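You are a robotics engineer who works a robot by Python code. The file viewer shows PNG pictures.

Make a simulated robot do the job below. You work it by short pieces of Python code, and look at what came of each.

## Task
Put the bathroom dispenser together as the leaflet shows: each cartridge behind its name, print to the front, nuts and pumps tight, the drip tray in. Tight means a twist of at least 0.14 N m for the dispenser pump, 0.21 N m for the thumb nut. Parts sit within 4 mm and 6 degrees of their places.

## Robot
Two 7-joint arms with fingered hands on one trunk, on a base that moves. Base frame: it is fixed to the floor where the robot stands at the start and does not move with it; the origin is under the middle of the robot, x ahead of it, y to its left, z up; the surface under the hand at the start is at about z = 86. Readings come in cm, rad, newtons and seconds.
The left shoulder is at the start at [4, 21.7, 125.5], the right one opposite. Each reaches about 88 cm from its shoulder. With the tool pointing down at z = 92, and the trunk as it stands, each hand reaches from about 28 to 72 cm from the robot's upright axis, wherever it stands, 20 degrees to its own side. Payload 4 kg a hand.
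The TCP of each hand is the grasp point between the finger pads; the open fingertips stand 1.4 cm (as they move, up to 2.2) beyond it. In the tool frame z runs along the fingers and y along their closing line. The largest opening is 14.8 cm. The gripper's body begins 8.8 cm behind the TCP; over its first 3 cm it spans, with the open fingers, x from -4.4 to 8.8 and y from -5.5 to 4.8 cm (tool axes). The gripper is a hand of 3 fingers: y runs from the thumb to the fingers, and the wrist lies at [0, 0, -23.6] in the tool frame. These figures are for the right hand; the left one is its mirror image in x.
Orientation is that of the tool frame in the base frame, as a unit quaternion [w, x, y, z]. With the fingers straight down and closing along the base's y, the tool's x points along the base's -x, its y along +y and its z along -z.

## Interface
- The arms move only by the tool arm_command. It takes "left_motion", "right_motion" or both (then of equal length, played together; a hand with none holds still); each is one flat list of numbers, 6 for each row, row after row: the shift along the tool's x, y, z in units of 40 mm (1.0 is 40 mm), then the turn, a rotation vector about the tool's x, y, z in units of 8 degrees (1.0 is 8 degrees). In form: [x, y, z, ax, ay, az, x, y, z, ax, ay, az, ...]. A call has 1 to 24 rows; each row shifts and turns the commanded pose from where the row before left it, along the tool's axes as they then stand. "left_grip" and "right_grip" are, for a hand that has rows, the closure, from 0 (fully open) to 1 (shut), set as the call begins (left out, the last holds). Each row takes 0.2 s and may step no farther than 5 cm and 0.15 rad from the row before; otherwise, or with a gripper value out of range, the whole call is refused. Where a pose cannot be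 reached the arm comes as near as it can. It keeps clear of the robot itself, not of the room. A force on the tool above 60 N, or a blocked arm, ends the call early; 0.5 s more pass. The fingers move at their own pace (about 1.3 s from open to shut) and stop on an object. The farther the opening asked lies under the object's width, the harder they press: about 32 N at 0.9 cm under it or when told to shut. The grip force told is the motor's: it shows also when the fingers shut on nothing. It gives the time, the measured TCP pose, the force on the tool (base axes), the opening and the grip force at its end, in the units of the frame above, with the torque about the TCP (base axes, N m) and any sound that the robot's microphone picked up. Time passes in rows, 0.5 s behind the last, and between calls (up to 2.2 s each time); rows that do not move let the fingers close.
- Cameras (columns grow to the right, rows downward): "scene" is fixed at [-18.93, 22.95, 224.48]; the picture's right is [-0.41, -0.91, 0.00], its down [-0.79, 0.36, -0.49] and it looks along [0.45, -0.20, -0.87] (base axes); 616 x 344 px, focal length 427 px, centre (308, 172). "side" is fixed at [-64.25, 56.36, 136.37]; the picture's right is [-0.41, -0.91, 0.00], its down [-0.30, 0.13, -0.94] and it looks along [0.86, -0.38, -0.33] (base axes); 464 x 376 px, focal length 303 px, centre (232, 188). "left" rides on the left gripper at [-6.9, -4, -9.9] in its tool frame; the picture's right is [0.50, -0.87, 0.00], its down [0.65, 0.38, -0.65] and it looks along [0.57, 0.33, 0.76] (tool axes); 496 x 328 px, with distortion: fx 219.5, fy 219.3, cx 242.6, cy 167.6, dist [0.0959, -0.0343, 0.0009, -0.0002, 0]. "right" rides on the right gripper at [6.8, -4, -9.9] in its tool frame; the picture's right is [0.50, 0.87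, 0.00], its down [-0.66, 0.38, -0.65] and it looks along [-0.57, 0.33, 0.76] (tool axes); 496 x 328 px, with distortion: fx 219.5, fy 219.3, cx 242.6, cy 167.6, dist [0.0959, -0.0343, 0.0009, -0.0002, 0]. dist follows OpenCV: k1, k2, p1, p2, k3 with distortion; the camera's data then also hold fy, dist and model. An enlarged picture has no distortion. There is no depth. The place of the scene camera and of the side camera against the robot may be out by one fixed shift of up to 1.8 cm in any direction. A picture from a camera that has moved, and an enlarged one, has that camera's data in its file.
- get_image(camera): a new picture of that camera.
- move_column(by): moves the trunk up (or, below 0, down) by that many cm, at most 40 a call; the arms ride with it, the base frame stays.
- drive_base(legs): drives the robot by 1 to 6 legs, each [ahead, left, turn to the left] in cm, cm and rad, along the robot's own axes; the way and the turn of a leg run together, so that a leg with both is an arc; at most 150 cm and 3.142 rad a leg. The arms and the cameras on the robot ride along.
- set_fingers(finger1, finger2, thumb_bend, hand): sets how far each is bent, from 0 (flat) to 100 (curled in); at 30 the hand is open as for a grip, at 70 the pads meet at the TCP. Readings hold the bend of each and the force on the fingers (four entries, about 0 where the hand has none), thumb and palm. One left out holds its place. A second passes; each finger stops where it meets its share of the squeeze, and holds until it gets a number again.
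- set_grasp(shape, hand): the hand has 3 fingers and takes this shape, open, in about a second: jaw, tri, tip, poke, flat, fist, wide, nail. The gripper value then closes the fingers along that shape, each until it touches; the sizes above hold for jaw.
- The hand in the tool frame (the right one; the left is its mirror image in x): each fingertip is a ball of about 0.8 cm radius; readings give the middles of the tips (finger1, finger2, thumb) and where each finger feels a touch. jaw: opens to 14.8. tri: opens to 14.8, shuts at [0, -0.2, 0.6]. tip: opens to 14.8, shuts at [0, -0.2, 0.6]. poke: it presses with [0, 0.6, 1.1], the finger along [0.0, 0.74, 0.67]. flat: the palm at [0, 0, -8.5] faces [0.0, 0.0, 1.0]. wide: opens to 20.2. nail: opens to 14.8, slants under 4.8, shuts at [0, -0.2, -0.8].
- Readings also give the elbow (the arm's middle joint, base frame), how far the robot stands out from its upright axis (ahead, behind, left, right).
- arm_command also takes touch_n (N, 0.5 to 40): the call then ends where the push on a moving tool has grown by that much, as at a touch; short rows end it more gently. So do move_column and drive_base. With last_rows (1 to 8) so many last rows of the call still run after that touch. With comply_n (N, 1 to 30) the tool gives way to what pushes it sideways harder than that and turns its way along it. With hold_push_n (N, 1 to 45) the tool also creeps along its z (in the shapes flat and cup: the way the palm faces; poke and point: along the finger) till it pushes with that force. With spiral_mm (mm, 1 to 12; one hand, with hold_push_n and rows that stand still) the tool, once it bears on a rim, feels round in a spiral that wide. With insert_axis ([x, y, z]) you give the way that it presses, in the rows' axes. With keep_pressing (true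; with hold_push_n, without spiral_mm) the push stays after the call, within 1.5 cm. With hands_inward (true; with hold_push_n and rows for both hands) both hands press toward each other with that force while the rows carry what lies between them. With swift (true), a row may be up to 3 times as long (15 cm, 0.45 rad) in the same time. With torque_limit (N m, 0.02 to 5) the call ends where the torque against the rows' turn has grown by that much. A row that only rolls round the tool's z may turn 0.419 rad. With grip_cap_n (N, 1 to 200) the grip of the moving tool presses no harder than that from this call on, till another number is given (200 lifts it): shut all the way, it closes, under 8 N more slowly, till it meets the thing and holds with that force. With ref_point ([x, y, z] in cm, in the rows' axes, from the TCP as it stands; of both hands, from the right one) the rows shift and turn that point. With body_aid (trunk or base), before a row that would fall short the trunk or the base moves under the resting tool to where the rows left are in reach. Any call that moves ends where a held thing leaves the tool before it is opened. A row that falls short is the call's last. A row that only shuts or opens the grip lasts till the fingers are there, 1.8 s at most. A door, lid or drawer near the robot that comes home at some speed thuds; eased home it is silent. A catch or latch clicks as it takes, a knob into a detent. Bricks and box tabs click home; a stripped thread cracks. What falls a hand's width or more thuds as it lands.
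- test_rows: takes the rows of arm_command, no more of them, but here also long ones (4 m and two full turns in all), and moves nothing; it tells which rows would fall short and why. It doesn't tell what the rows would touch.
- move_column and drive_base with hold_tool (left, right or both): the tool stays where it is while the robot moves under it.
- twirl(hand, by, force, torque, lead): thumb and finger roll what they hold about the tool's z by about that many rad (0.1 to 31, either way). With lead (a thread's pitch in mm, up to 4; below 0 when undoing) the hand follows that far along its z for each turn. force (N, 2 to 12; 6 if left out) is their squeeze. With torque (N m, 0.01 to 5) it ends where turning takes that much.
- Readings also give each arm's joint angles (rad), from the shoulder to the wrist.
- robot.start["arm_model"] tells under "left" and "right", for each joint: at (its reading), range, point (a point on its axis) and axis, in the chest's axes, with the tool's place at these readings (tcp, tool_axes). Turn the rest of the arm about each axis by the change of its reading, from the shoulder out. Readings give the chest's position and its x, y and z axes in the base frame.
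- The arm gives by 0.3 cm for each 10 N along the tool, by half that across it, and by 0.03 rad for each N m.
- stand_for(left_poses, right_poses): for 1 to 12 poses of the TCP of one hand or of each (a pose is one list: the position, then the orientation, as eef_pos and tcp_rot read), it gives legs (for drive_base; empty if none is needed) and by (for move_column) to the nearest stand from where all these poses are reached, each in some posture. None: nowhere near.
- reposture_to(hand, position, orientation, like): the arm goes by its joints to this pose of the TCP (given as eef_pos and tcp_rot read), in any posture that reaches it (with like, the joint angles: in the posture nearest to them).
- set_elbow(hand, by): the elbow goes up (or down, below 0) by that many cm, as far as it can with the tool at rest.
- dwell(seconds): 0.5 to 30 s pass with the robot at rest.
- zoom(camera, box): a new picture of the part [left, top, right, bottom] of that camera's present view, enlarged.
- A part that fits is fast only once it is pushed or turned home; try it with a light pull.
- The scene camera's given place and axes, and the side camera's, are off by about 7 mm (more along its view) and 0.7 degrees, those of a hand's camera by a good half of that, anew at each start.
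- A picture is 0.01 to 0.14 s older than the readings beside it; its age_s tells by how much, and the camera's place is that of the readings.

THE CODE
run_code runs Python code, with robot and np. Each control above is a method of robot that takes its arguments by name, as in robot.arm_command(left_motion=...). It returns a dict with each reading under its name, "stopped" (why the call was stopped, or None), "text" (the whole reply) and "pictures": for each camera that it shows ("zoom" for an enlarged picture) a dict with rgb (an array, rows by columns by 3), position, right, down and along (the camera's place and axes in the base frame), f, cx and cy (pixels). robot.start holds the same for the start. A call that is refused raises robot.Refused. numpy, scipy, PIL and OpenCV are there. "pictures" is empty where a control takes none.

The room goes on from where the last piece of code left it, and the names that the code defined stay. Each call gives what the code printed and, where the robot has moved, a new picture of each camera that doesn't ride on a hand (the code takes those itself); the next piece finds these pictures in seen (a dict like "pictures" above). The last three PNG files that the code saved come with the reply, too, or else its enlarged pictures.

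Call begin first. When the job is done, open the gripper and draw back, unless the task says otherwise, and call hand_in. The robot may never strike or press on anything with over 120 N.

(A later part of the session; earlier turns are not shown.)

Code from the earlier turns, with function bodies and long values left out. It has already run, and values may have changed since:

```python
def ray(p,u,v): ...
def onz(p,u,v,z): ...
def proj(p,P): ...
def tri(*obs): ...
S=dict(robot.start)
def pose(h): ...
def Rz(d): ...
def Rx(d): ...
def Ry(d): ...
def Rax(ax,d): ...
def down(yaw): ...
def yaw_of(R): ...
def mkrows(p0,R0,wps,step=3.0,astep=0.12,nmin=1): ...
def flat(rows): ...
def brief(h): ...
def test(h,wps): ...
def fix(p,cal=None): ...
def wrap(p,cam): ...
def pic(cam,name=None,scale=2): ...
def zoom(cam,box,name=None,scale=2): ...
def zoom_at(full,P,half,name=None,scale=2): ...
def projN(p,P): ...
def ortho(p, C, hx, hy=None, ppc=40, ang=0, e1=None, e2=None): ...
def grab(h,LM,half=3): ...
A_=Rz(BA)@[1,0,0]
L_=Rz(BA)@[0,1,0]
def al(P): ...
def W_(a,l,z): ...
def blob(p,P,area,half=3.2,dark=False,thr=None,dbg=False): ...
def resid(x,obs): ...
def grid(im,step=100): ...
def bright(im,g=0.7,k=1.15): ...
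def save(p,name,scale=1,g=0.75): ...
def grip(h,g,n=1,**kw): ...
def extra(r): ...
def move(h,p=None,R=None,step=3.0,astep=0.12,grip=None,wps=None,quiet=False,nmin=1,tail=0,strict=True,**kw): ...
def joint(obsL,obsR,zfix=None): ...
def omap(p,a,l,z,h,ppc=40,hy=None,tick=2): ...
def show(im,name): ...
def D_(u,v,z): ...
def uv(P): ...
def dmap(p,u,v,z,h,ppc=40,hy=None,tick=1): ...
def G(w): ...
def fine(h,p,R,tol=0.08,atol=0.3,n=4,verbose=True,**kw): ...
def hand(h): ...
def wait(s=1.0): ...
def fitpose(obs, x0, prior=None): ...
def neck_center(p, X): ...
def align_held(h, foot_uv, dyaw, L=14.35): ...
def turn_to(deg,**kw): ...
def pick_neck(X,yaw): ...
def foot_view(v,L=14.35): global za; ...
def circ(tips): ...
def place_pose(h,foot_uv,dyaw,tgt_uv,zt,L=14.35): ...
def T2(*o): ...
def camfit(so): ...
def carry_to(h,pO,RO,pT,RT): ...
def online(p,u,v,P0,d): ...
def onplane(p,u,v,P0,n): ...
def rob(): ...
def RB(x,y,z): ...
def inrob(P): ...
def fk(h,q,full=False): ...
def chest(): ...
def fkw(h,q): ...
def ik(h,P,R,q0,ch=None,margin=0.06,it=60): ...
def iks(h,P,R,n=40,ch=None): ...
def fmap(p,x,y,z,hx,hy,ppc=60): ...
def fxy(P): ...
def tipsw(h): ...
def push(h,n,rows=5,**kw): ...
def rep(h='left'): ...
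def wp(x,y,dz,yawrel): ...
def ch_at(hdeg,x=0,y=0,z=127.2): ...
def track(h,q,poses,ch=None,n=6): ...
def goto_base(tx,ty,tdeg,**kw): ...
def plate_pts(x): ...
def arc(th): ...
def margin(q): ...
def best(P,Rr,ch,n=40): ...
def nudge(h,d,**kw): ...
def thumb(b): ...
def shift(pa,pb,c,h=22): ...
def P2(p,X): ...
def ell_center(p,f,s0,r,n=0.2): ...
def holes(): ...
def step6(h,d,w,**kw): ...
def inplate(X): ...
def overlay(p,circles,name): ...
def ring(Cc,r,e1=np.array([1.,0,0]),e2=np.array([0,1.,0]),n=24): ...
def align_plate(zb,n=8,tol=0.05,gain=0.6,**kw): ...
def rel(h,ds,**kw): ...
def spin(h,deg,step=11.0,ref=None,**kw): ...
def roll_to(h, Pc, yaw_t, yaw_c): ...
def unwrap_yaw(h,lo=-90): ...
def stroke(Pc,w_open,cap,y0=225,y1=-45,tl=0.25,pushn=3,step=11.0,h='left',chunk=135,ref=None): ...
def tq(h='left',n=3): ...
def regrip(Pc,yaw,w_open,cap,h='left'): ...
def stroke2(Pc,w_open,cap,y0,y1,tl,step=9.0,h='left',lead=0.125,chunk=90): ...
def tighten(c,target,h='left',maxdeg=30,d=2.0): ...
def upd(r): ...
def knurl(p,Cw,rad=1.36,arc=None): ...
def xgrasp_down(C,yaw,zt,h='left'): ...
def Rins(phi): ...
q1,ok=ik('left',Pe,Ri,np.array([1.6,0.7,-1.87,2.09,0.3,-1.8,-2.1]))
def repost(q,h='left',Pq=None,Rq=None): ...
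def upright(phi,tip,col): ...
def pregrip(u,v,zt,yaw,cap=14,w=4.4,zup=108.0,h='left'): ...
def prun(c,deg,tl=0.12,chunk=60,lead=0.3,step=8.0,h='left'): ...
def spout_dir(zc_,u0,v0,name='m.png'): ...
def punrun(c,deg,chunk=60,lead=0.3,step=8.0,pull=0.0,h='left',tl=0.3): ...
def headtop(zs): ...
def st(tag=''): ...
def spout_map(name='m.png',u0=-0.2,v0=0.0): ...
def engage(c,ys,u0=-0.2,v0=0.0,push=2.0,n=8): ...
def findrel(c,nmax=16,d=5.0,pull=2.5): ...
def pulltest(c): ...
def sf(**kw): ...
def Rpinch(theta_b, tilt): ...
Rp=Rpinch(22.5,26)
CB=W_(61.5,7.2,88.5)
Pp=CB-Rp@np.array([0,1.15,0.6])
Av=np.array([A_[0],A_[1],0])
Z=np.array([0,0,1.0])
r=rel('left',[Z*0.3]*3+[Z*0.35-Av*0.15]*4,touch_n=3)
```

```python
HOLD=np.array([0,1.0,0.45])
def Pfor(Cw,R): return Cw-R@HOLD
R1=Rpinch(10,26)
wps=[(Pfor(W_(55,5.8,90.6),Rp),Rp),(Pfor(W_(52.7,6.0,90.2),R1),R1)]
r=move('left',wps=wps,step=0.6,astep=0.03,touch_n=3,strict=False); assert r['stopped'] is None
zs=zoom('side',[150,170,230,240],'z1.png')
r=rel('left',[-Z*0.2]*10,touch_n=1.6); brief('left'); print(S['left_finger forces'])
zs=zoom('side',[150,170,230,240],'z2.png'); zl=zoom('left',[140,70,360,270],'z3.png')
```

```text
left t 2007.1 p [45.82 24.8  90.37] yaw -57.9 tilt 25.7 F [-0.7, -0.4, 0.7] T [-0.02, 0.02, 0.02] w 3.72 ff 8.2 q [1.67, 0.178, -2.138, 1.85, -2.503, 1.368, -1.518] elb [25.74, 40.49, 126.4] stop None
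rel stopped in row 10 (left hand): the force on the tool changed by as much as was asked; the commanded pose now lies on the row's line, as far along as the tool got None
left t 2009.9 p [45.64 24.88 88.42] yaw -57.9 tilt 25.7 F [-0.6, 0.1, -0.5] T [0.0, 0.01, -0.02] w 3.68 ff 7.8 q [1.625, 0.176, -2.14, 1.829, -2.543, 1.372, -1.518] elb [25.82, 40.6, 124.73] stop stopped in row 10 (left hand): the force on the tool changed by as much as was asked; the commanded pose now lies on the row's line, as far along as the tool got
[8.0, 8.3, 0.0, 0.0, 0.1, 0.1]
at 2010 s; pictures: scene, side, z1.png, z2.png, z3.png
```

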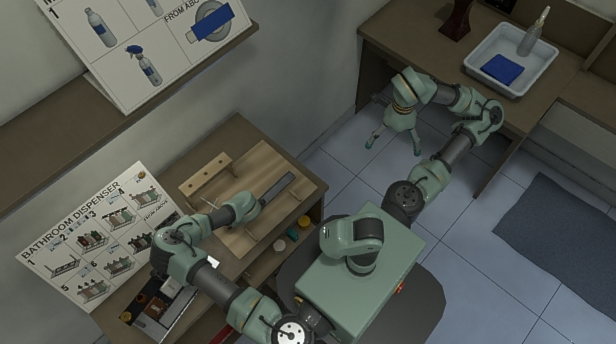

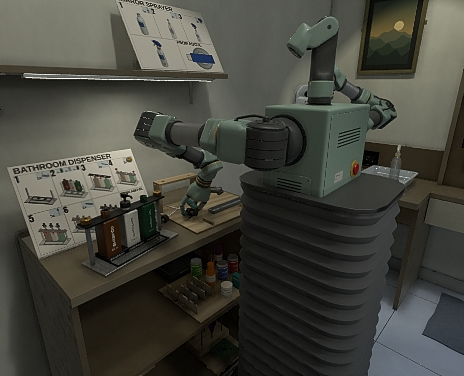

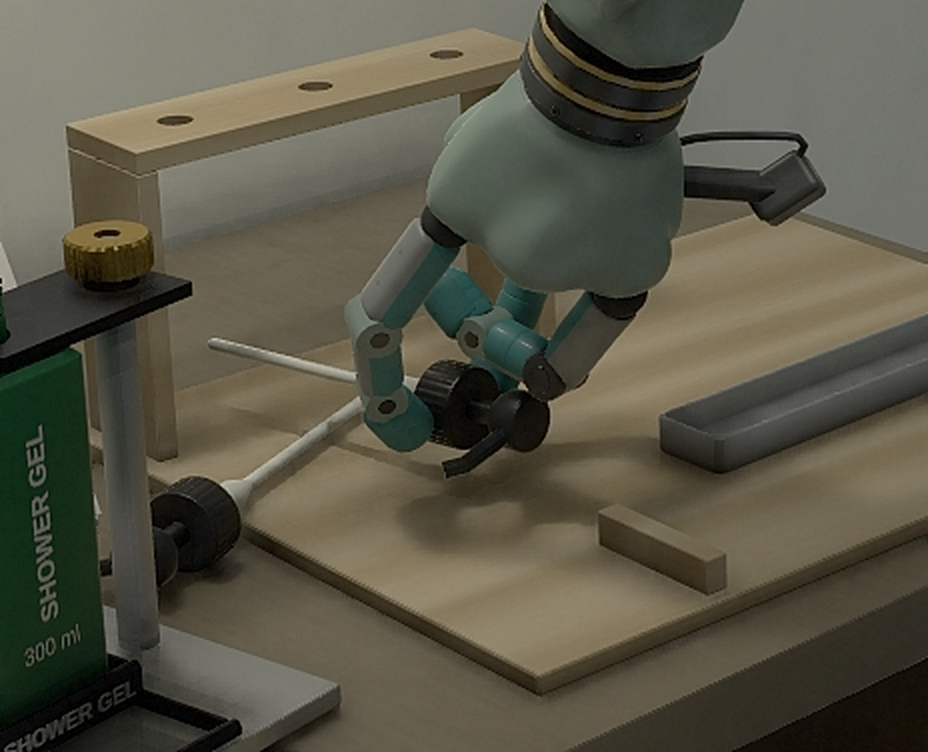

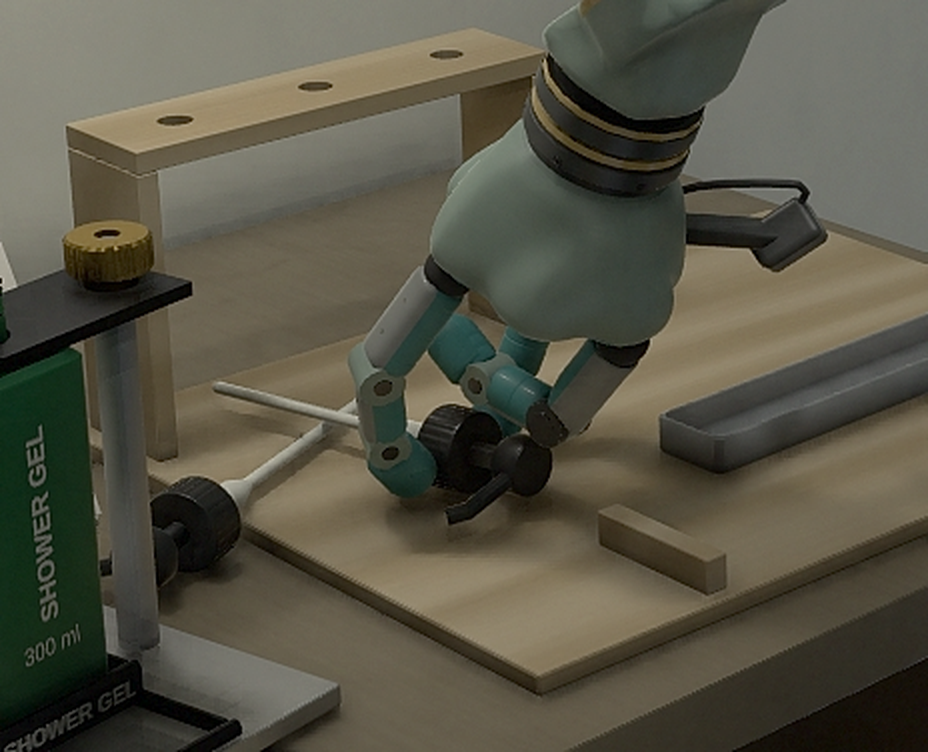

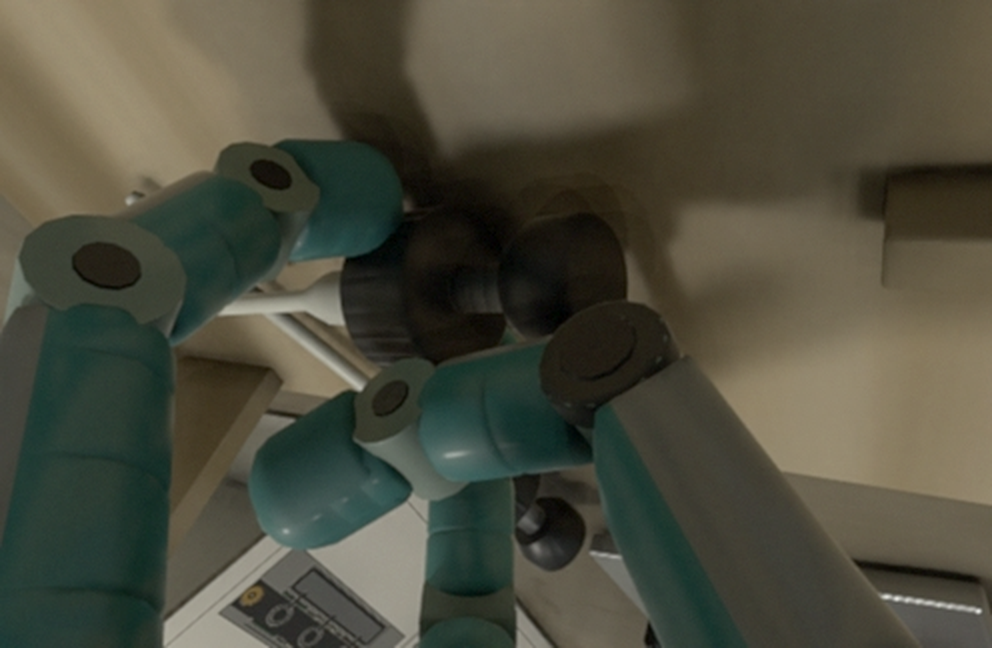

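```python
sf(finger1=60,finger2=60); sf(finger1=55,finger2=55)
r=rel('left',[-R1[:,2]*0.7]*10,touch_n=3)
r=move('left',wps=[(W_(50,4,104),down(-45))],step=2.0)
sf(thumb_bend=75); sf(thumb_bend=56); sf(finger1=56,finger2=61.3,thumb_bend=56)
wps=[(W_(50,4,106),down(30)),(W_(50,4,106),down(120)),(W_(51,5,106),down(212)),(W_(52.5,5.5,96),down(212))]
print(test('left',wps)['text'])
r=move('left',wps=wps,step=2.0,astep=0.14)
pl=pic('left','l.png'); zl=zoom_at(pl,W_(54,6.5,88.4),9)
show(omap(zl,55,6.5,88.42,7,ppc=55,hy=9,tick=1),'m.png')
```

```text
{'finger1': 60, 'finger2': 60} [60.0, 60.0, 100.0] [[-2.21, 1.32, 0.62], [2.36, 1.26, 0.66], [0.06, 2.79, -3.71]] [0.1, 0.3, 0.1] F [0.3, -0.1, -0.4] []
{'finger1': 55, 'finger2': 55} [55.0, 55.0, 100.0] [[-3.13, 1.76, 0.64], [3.04, 1.81, 0.55], [0.03, 2.96, -3.8]] [0.0, 0.0, 0.0] F [-0.6, -1.1, -0.7] []
rel None None
left t 2016.9 p [ 44.94  22.23 104.05] yaw -45.2 tilt 0.2 F [0.6, -0.2, 0.0] T [-0.01, -0.04, 0.0] w 4.02 ff 0.1 q [1.845, 0.213, -1.862, 1.583, -1.778, 1.597, -1.97] elb [24.18, 40.96, 133.49] stop None
{'thumb_bend': 75} [55.0, 55.0, 79.0] [[-3.13, 1.76, 0.64], [3.04, 1.81, 0.55], [-0.05, 0.49, -0.61]] [0.1, 0.0, 0.0] F [0.5, -0.4, -0.8] []
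{'thumb_bend': 56} [55.0, 55.0, 57.0] [[-3.13, 1.76, 0.64], [3.04, 1.81, 0.55], [-0.09, -3.03, 0.36]] [0.1, 0.0, 0.1] F [-0.7, -0.1, 0.8] []
{'finger1': 56, 'finger2': 61.3, 'thumb_bend': 56} [56.0, 61.0, 56.0] [[-3.05, 1.75, 0.6], [2.19, 1.28, 0.63], [-0.04, -3.47, 0.67]] [0.0, 0.1, 0.1] F [-0.1, -0.3, 0.2] []
every row is in reach
left fingertips at the last pose, as now bent (base frame): [[44.8, 21.8, 95.5], [49.0, 25.0, 95.5], [44.6, 27.8, 95.5]]
left t 2029.2 p [46.65 24.98 96.01] yaw -148.0 tilt 0.0 F [0.8, 0.4, 0.3] T [0.01, 0.01, 0.01] w 4.42 ff 0.1 q [1.461, 0.255, -1.536, 1.485, -2.293, 1.904, 2.309] elb [24.31, 42.68, 120.26] stop None
at 2029 s; pictures: scene, side, l.png, m.png
```

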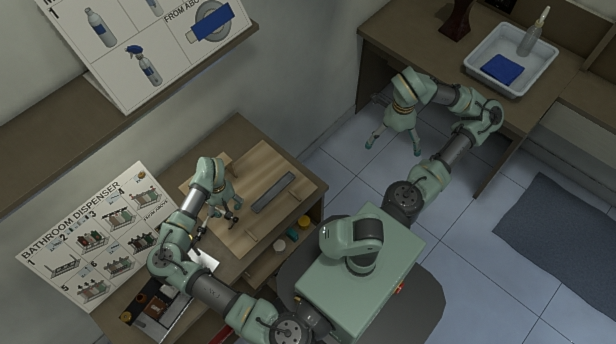

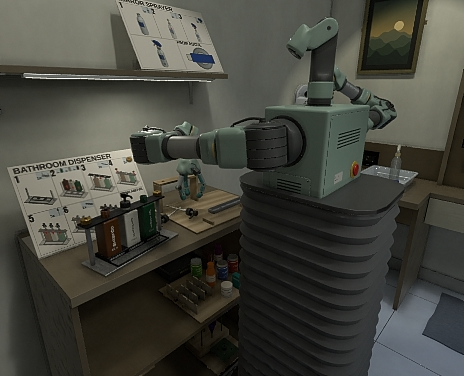

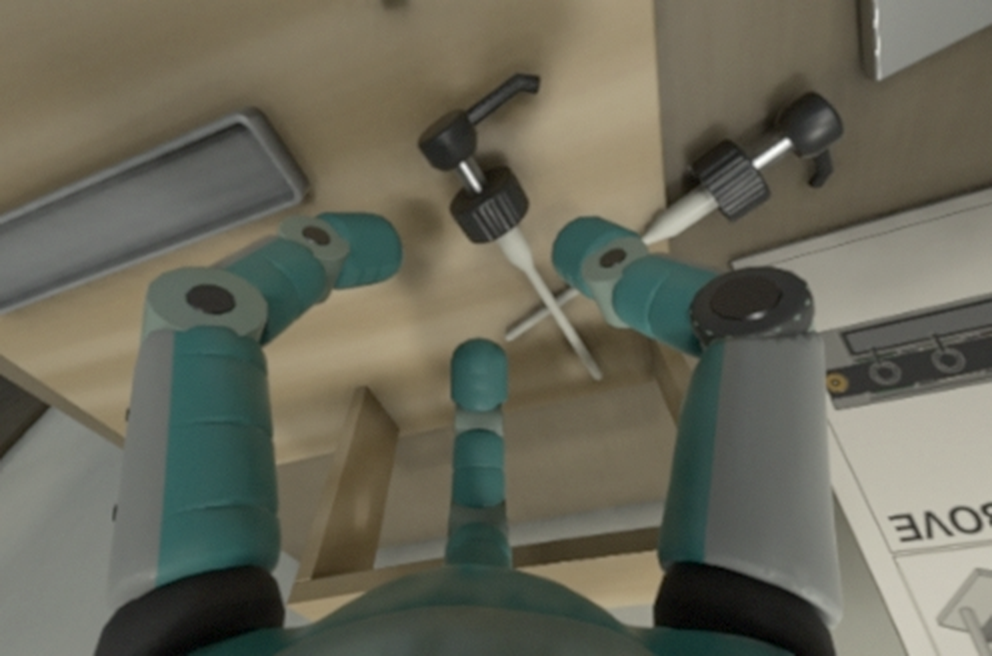

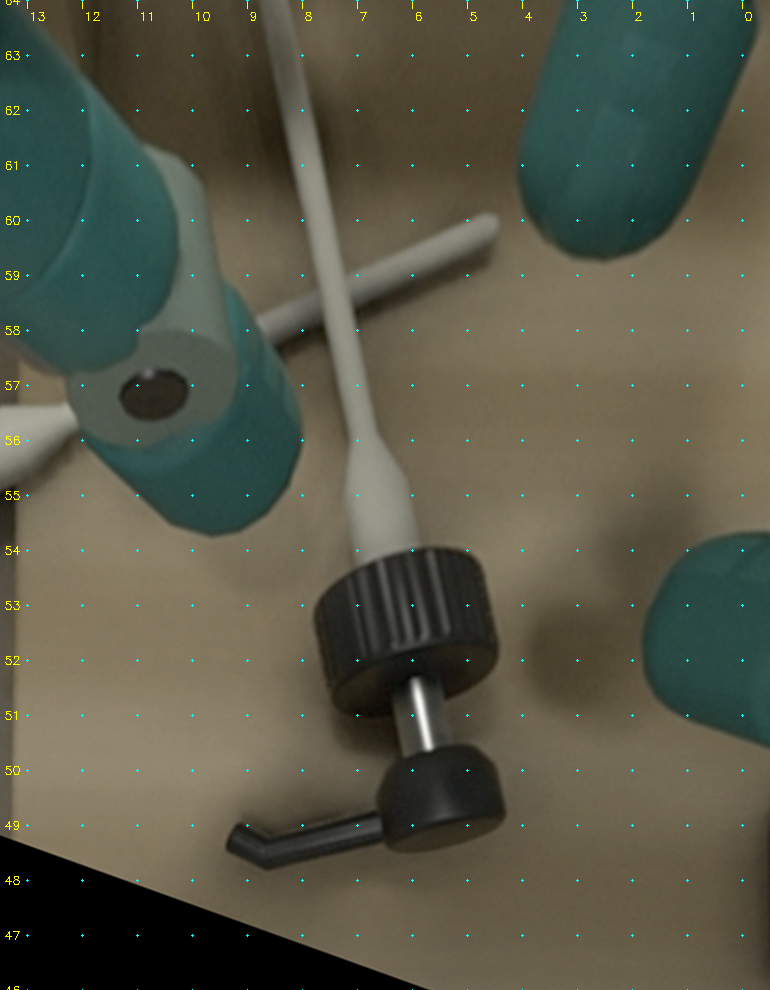

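```python
CB=W_(52.5,6.1,88.42)
Rr=xgrasp_down(CB,213.8,89.0)
P,R=pose('left'); print('collar in tool',np.round(R.T@(CB-P),2))
zl=zoom('left',[150,70,370,270],'z1.png'); zs=zoom('side',[160,180,220,230],'z2.png')
```

```text
left t 2031.5 p [46.45 24.63 91.74] yaw -146.1 tilt 0.1 F [1.7, 0.1, -0.5] T [-0.01, 0.03, 0.0] w 4.42 ff 0.1 q [1.379, 0.244, -1.548, 1.457, -2.339, 1.843, 2.356] elb [24.24, 41.99, 117.42] stop None
fine 1 err [0.069 0.019 0.05 ] ang 0.16 F [-0.1, 0.0, -0.2]
left t 2035.6 p [46.44 24.67 88.92] yaw -146.2 tilt 0.4 F [0.6, 0.1, 0.5] T [-0.01, -0.01, 0.02] w 4.42 ff 0.0 q [1.33, 0.236, -1.557, 1.421, -2.353, 1.799, 2.353] elb [23.84, 41.49, 115.41] stop None
[array([49.67,  3.14, 88.34]), array([54.7 ,  4.67, 88.28]), array([51.55,  8.86, 88.24])] [0.0, 0.0, 0.0, 0.1, 0.0, 0.0]
collar in tool [ 0.33 -0.57  0.5 ]
at 2036 s; pictures: scene, side, z1.png, z2.png
```

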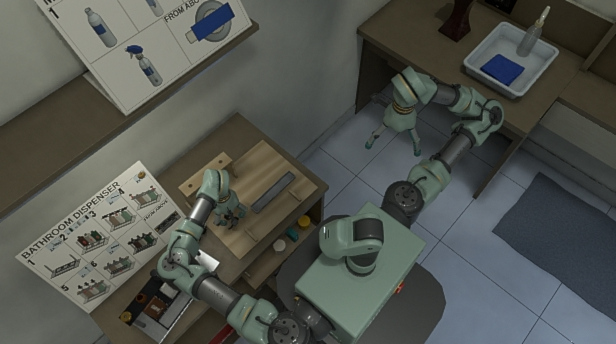

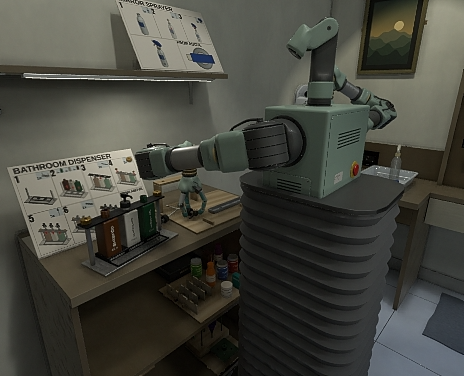

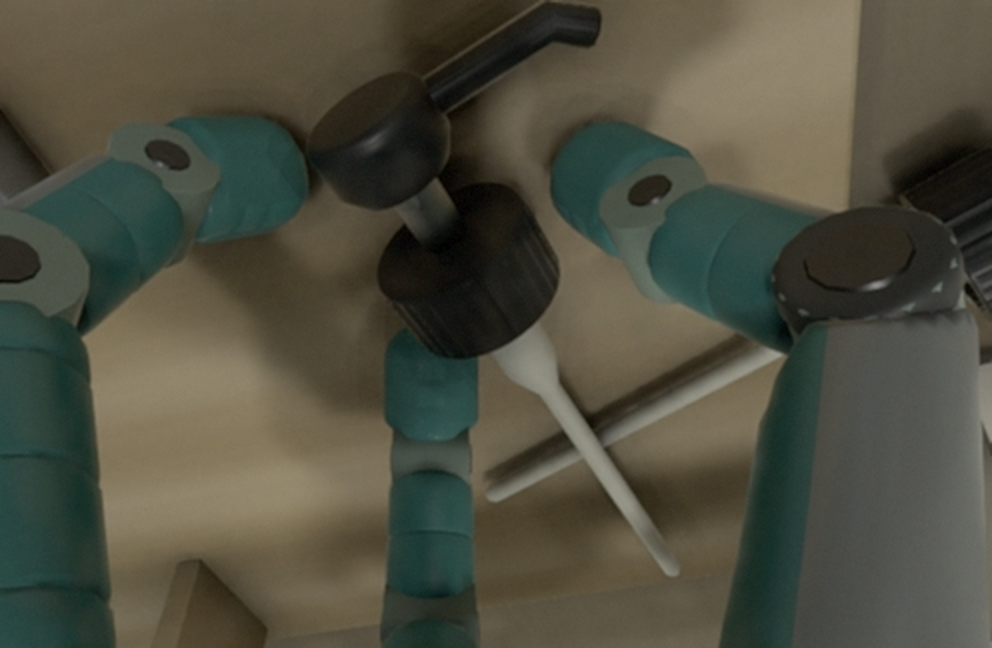

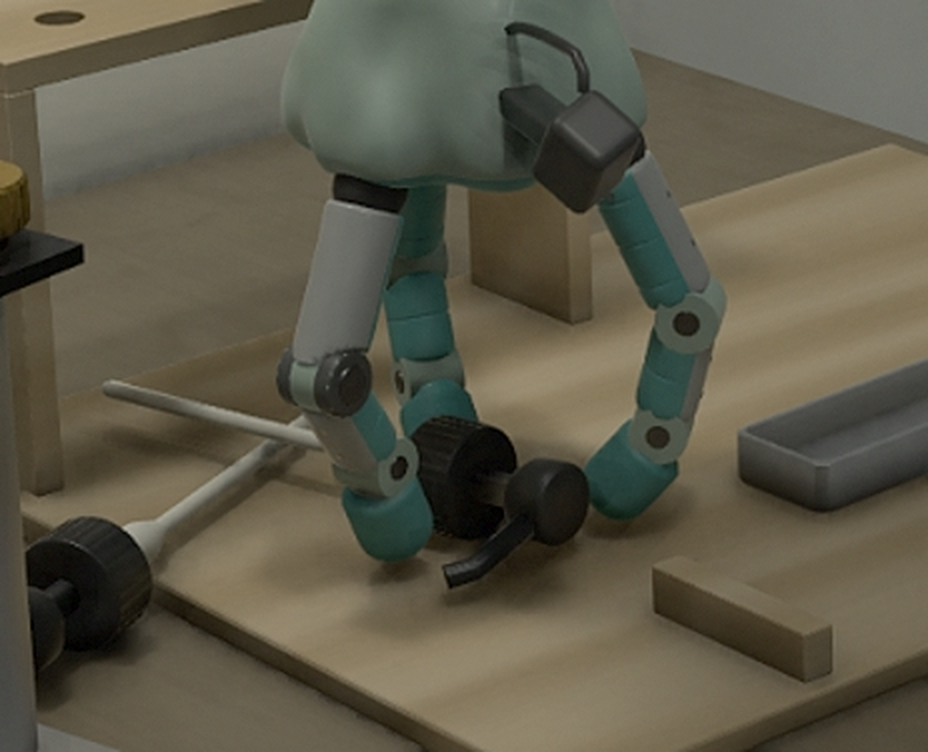

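```python
r=rel('left',[-Rr[:,1]*0.21+Rr[:,0]*0.07+Z*0.05]*2+[[0,0,0]])
print([np.round(al(t),2) for t in tipsw('left')])
for b in (59,61,62.5,64,65):
    thumb(b)
    if S['left_finger forces'][4]>9: break
zl=zoom('left',[150,70,370,270],'z1.png'); zs=zoom('side',[160,180,220,230],'z2.png')
```

```text
rel None None
[array([49.66,  3.35, 88.37]), array([54.69,  4.89, 88.3 ]), array([51.54,  9.08, 88.26])]
59 bend [56.0, 61.0, 59.0] ff [0.1, 0.1, 0.1, 0.1, 0.0, 0.0] tips [[-3.05, 1.75, 0.6], [2.19, 1.28, 0.63], [0.06, -2.72, 0.6]] touch None F [1.0, -0.2, -0.9] z 88.95
61 bend [56.0, 61.0, 61.0] ff [0.1, 0.0, 0.0, 0.0, 0.2, 0.0] tips [[-3.05, 1.75, 0.6], [2.19, 1.28, 0.63], [-0.02, -2.44, 0.61]] touch None F [-0.2, 0.1, -0.2] z 88.95
62.5 bend [57.0, 61.0, 61.0] ff [1.0, 1.0, 0.1, 0.0, 1.9, 0.0] tips [[-2.89, 1.58, 0.52], [2.26, 1.11, 0.59], [0.03, -2.38, 0.61]] touch [[-2.78, 0.91, 0.48], [2.21, 0.32, 0.51], [0.04, -1.67, 0.45]] F [0.0, 0.6, 0.7] z 88.94
64 bend [56.0, 60.0, 63.0] ff [4.0, 4.7, 0.0, 0.0, 8.9, 0.0] tips [[-2.93, 1.88, 0.58], [2.16, 1.47, 0.74], [-0.03, -1.91, 0.51]] touch [[-2.85, 1.31, 0.49], [2.27, 0.77, 0.6], [0.05, -1.32, 0.48]] F [0.6, -0.2, -0.7] z 88.94
65 bend [56.0, 60.0, 62.0] ff [2.8, 3.7, 0.0, 0.0, 6.8, 0.0] tips [[-2.77, 2.03, 0.44], [2.31, 1.2, 0.74], [0.04, -2.03, 0.38]] touch [[-2.81, 1.25, 0.28], [2.27, 0.61, 0.49], [-0.02, -1.44, 0.38]] F [-0.6, 0.1, -0.8] z 88.94
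at 2042 s; pictures: scene, side, z1.png, z2.png
```

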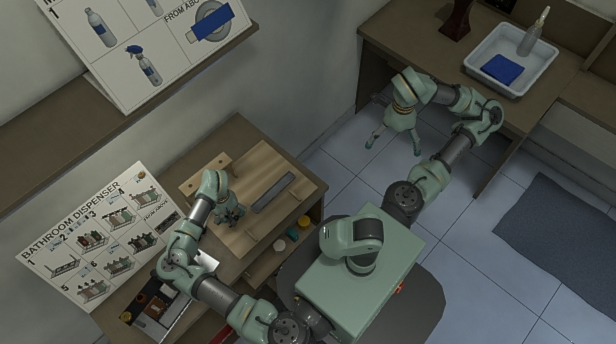

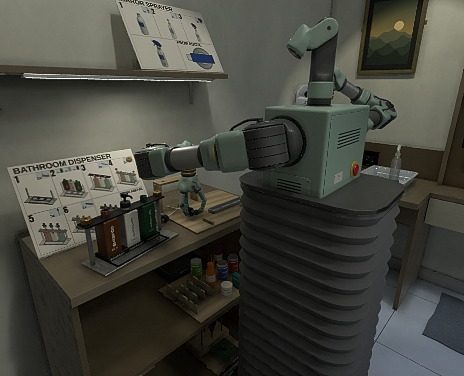

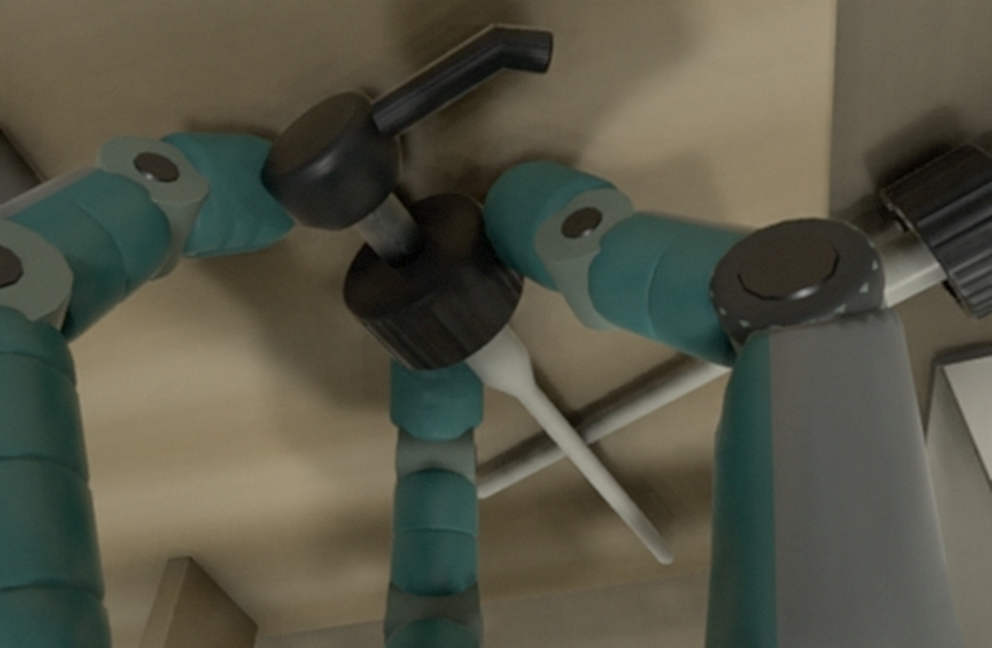

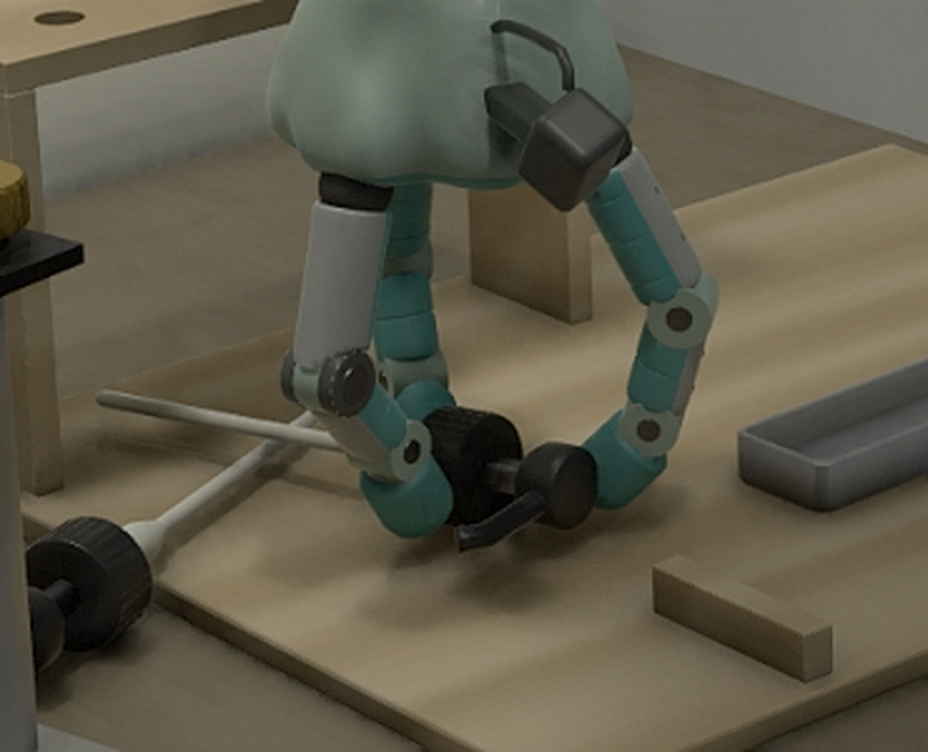

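```python
r=rel('left',[Z*0.25]*6); wait(2.0)
print(S['left_finger forces'],S['left_fingertips'],r.get('left_touch'))
zl=zoom('left',[150,70,370,270],'z1.png'); zs=zoom('side',[160,180,220,230],'z2.png')
```

```text
rel None None
[4.6, 5.2, 0.0, 0.0, 10.6, 0.1] [[-2.93, 1.89, 0.57], [2.13, 1.36, 0.56], [0.09, -1.81, 0.6]] [[-2.96, 1.28, 0.52], [2.21, 0.71, 0.4], [0.0, -1.42, 0.49]]
at 2046 s; pictures: scene, side, z1.png, z2.png
```

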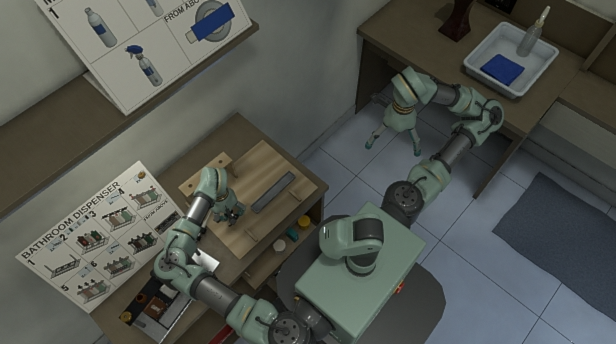

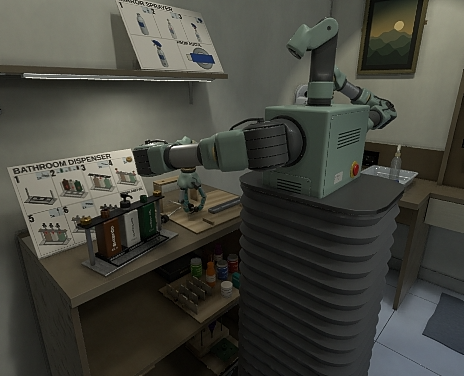

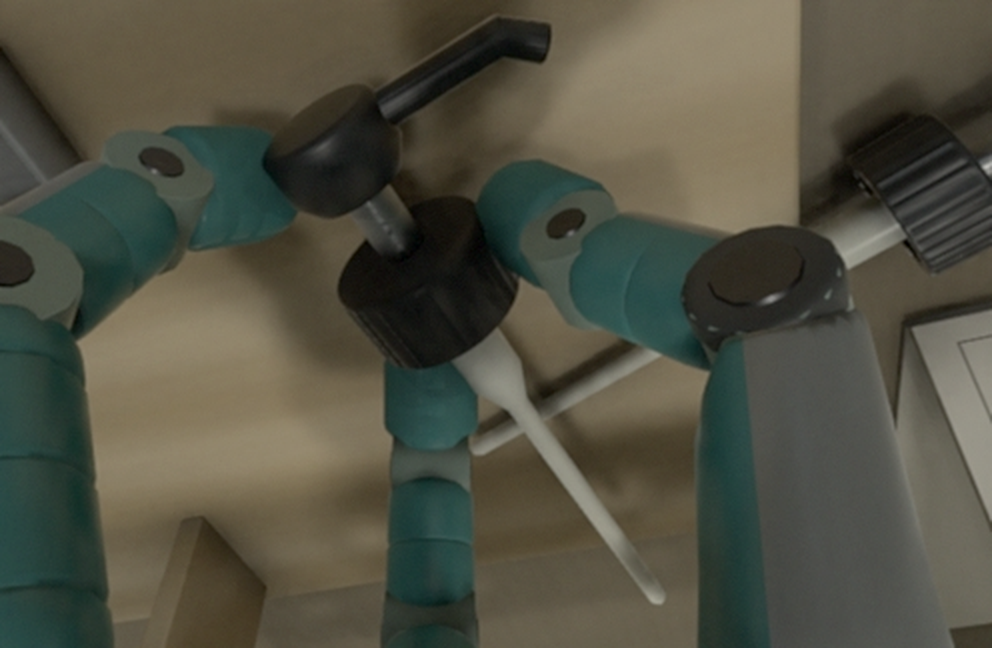

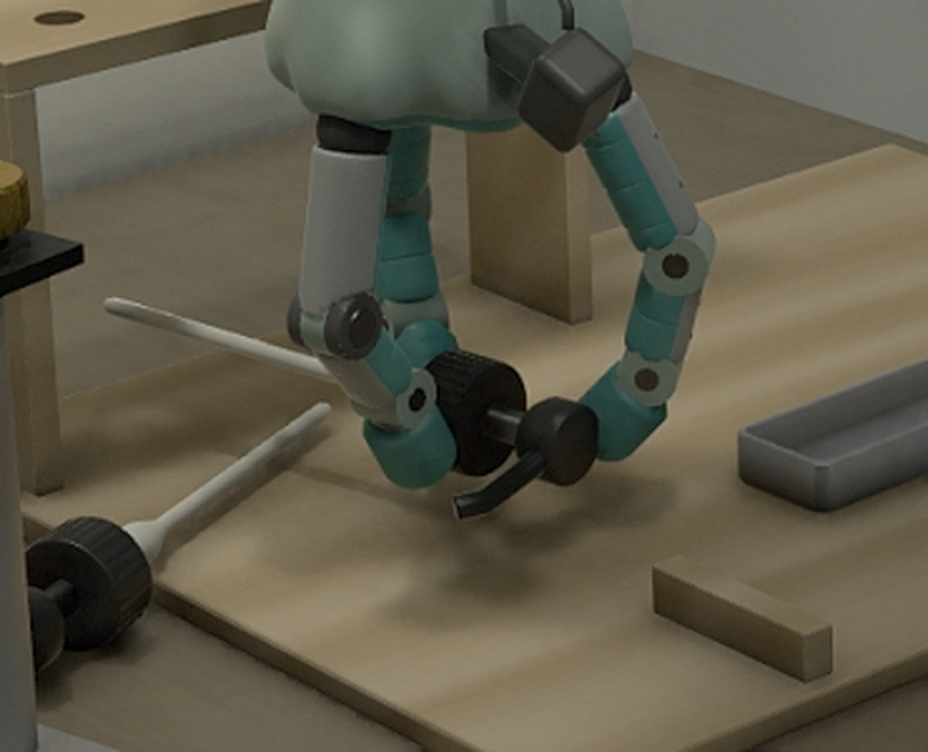

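```python
z_a=zoom('left',[150,70,370,270])
r=rel('left',[-Av*0.55+Z*0.1]*10); wait(5.0)
print(S['left_finger forces'],S['left_fingertips'])
zl=zoom('left',[150,70,370,270],'z1.png'); zs=zoom('side',[160,180,220,230],'z2.png')
```

```text
rel None None
[4.6, 5.3, 0.1, 0.0, 10.6, 0.1] [[-2.93, 1.89, 0.57], [2.13, 1.36, 0.56], [0.09, -1.81, 0.6]]
at 2053 s; pictures: scene, side, z1.png, z2.png
```

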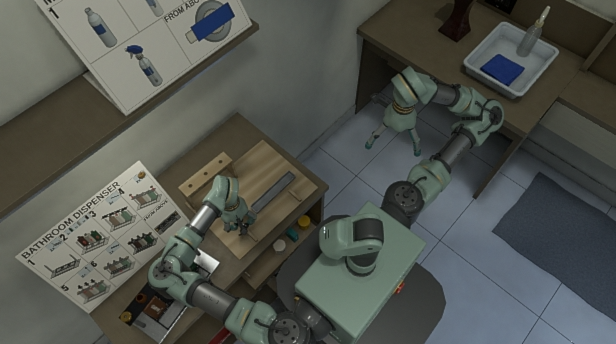

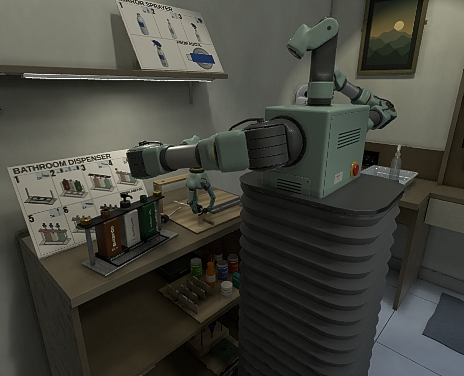

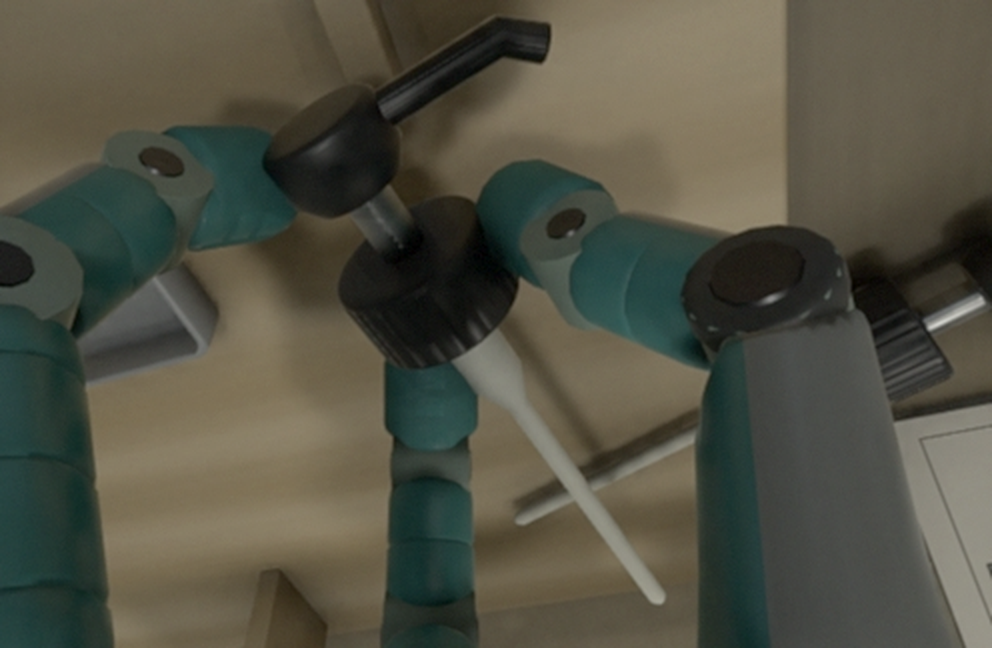

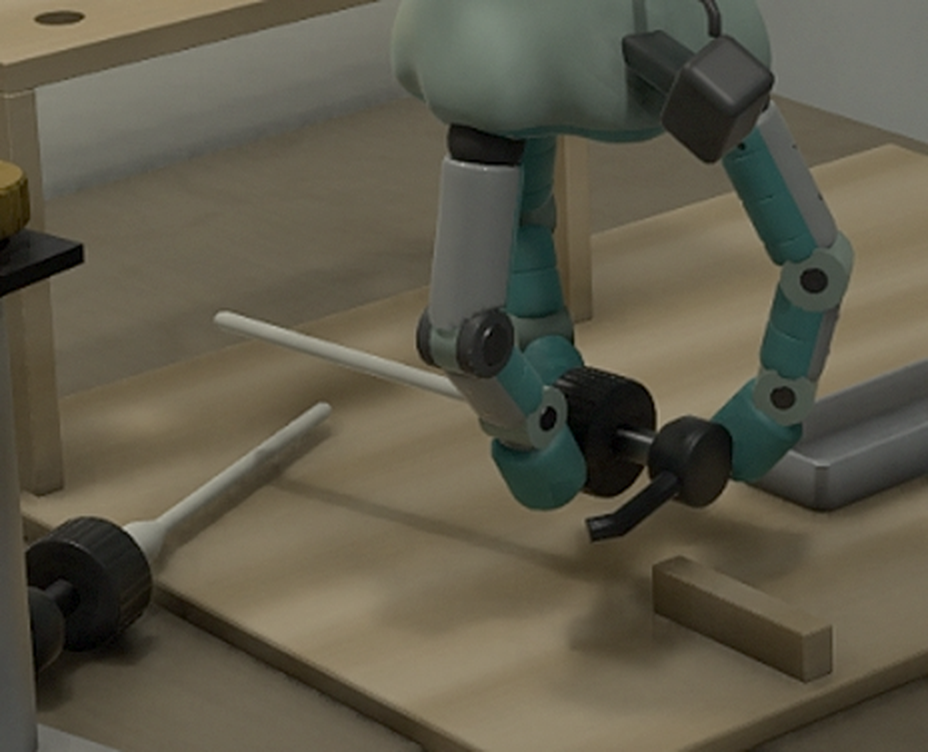

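```python
X,e=tri((zl,657/2,597/2),(zs,220/2,317/2)); P,R=pose('left'); TIP=R.T@(X-P); print('TIP',TIP,e)
COL=np.array([0.15,0.2,0.55]); print(np.linalg.norm(TIP-COL))
wps=[(W_(46.5,5,108),down(213.8)),(W_(46.5,6,112),down(120)),(W_(45,10,116),down(40)),(W_(43,17,121),down(12))]
print(test('left',wps)['text'])
r=move('left',wps=wps,step=1.5,astep=0.10)
print(S['left_finger forces'])
r=goto_base(-13.43,-2.23,25.4,hold_tool='left'); brief('left')
zl=zoom('left',[150,70,370,270],'z1.png')
```

```text
TIP [13.419  0.276  0.085] [0.009 0.009]
13.277187524404498
every row is in reach
left fingertips at the last pose, as now bent (base frame): [[36.0, 34.3, 120.5], [31.1, 32.7, 120.6], [33.9, 30.1, 120.5]]
left t 2064.8 p [ 33.42  31.86 121.28] yaw 11.9 tilt 0.3 F [-0.7, 1.2, -1.2] T [-0.03, 0.0, 0.0] w 3.24 ff 10.1 q [2.162, 0.588, -1.733, 1.822, -1.712, 1.984, -1.248] elb [11.11, 49.0, 142.22] stop None
[4.6, 5.3, 0.0, 0.1, 10.4, 0.1]
[] None [-12.66, -1.8, 0.439]
left t 2068.2 p [ 33.82  32.   121.12] yaw 12.1 tilt 0.3 F [-0.1, -0.2, -0.5] T [0.0, 0.03, 0.01] w 3.24 ff 10.2 q [2.086, 0.297, -1.869, 1.171, -1.744, 2.018, -1.653] elb [6.64, 39.77, 141.69] stop None
at 2068 s; pictures: scene, side, z1.png
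```

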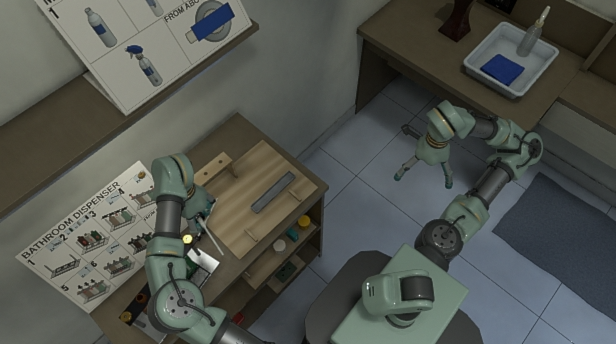

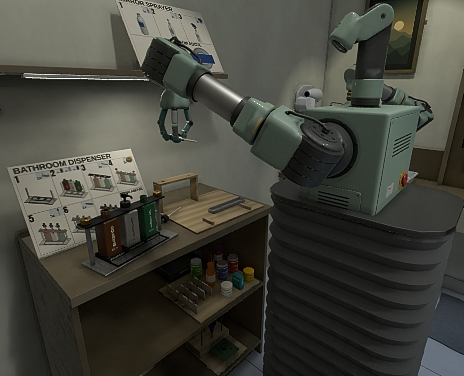

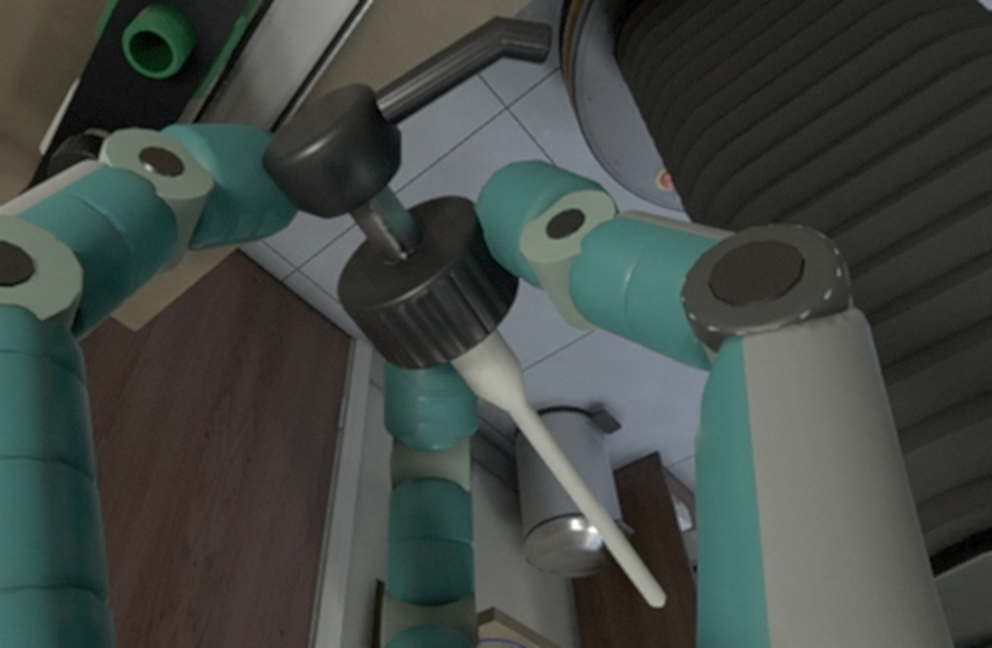

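```python
qa=np.array(S['left_joint angles']); Ri=Rins(34)
qb,ok=ik('left',D_(-2,-10,123),Ri,q1); print(np.round(qb,2),ok)
zmin=999
for s in np.linspace(0,1,11):
    q=qa+(qb-qa)*s; P,R,pts=fkw('left',q); T=P+R@TIP; zmin=min(zmin,T[2])
    print(round(s,1),np.round(al(P),1),'tip',np.round(al(T),1))
assert ok and zmin>107.5
r=repost(qa+(qb-qa)*0.68); assert S['left_finger forces'][4]>6
r=repost(qb,Pq=D_(-2,-10,123),Rq=Ri)
zl=zoom('left',[150,70,370,270],'z1.png')
```

```text
[ 1.68  0.7  -1.78  2.23  0.7  -2.06 -2.28] True
0.0 [ 43.   16.7 121.5] tip [ 29.9  19.3 121.4]
0.1 [ 44.6  11.2 119.2] tip [ 33.   17.3 116.5]
0.2 [ 45.1   4.9 119.2] tip [ 35.6  12.1 113. ]
0.3 [ 45.3  -0.3 121.4] tip [ 37.6   5.3 112. ]
0.4 [ 46.   -3.2 125.1] tip [ 39.8  -0.6 113.5]
0.5 [ 47.6  -3.  128.7] tip [ 42.8  -4.  116.2]
0.6 [ 49.8   0.1 130.7] tip [ 46.7  -3.7 118.2]
0.7 [ 51.7   5.5 130.5] tip [ 50.3   0.3 118.2]
0.8 [ 52.2  12.2 128.3] tip [ 52.3   7.3 115.8]
0.9 [ 50.7  19.  125.4] tip [ 51.3  16.  112.3]
1.0 [ 47.5  25.1 123. ] tip [ 47.5  25.4 109.6]
[] None
left t 2072.6 p [ 45.98  23.42 130.66] yaw 8.8 tilt 97.0 F [-0.6, 0.1, -0.6] T [-0.01, -0.03, -0.01] w 3.23 ff 9.4 q [1.833, 0.567, -1.817, 1.899, -0.066, -0.764, -2.082] elb [2.67, 48.14, 132.03] stop None
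   ff [4.6, 5.1, 0.0, 0.0, 10.3, 0.0]
[] None
left t 2075.1 p [ 34.65  41.06 122.97] yaw 34.3 tilt 89.8 F [-0.6, 0.2, -1.0] T [0.01, 0.01, 0.0] w 3.21 ff 10.2 q [1.672, 0.696, -1.752, 2.239, 0.714, -2.086, -2.286] elb [-0.64, 51.01, 127.08] stop None
   ff [4.5, 5.1, 0.0, 0.1, 10.2, 0.0]
at 2075 s; pictures: scene, side, z1.png
```

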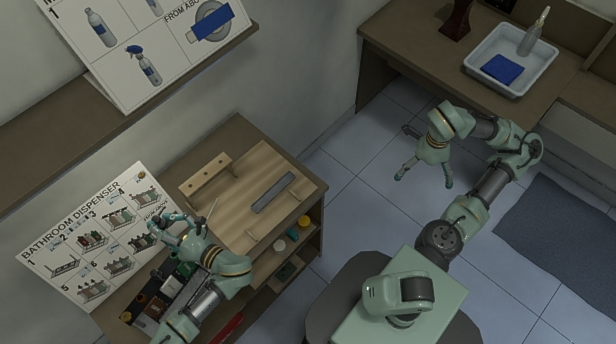

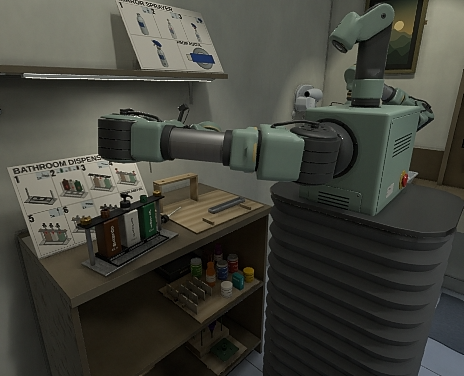

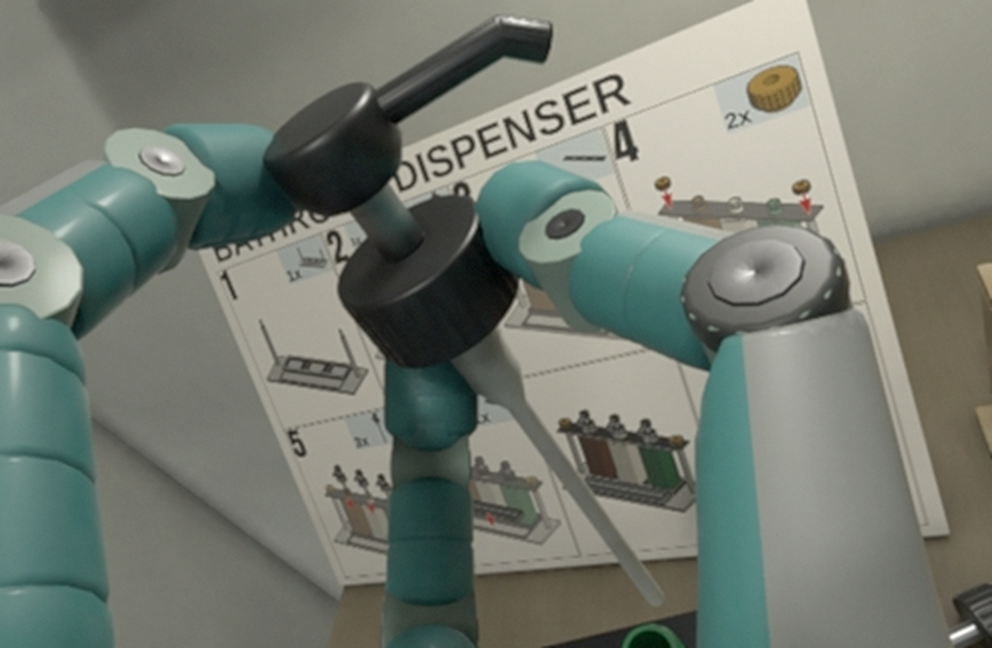

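```python
Ru=upright(34,TIP,COL)
NB=D_(-0.07,7.45,101.9)
def Ptip(T,R): return T-R@TIP
wps=[(Ptip(D_(-0.07,7.45,109.3),Ru),Ru),(Ptip(NB+[0,0,1.5],Ru),Ru)]
print(test('left',wps)['text'])
r=move('left',wps=wps,step=1.2)
fine('left',wps[-1][0],Ru,n=3)
pl=pic('left'); zl=zoom_at(pl,NB+[0,0,1],3.5,'z1.png')
zs=zoom('side',[88,190,128,223],'z2.png')
P,R=pose('left'); T=P+R@TIP
for zz in (zl,zs): print(np.round(np.array(proj(zz,T))*2,0),np.round(np.array(proj(zz,NB))*2,0))
```

```text
every row is in reach
left fingertips at the last pose, as now bent (base frame): [[25.4, 57.9, 119.8], [25.8, 57.5, 114.7], [27.5, 54.9, 117.0]]
left t 2080.2 p [ 25.92  56.26 117.02] yaw 34.0 tilt 92.1 F [0.6, 0.3, -0.1] T [0.01, -0.03, -0.02] w 3.21 ff 9.9 q [1.639, 1.175, -1.97, 2.201, 0.087, -1.459, -2.402] elb [-17.25, 55.55, 124.54] stop None
fine 2 err [-0.052  0.036  0.011] ang 0.21 F [0.1, -0.4, -0.3]
[479. 309.] [530. 372.]
[369. 361.] [386. 466.]
at 2082 s; pictures: scene, side, z1.png, z2.png
```

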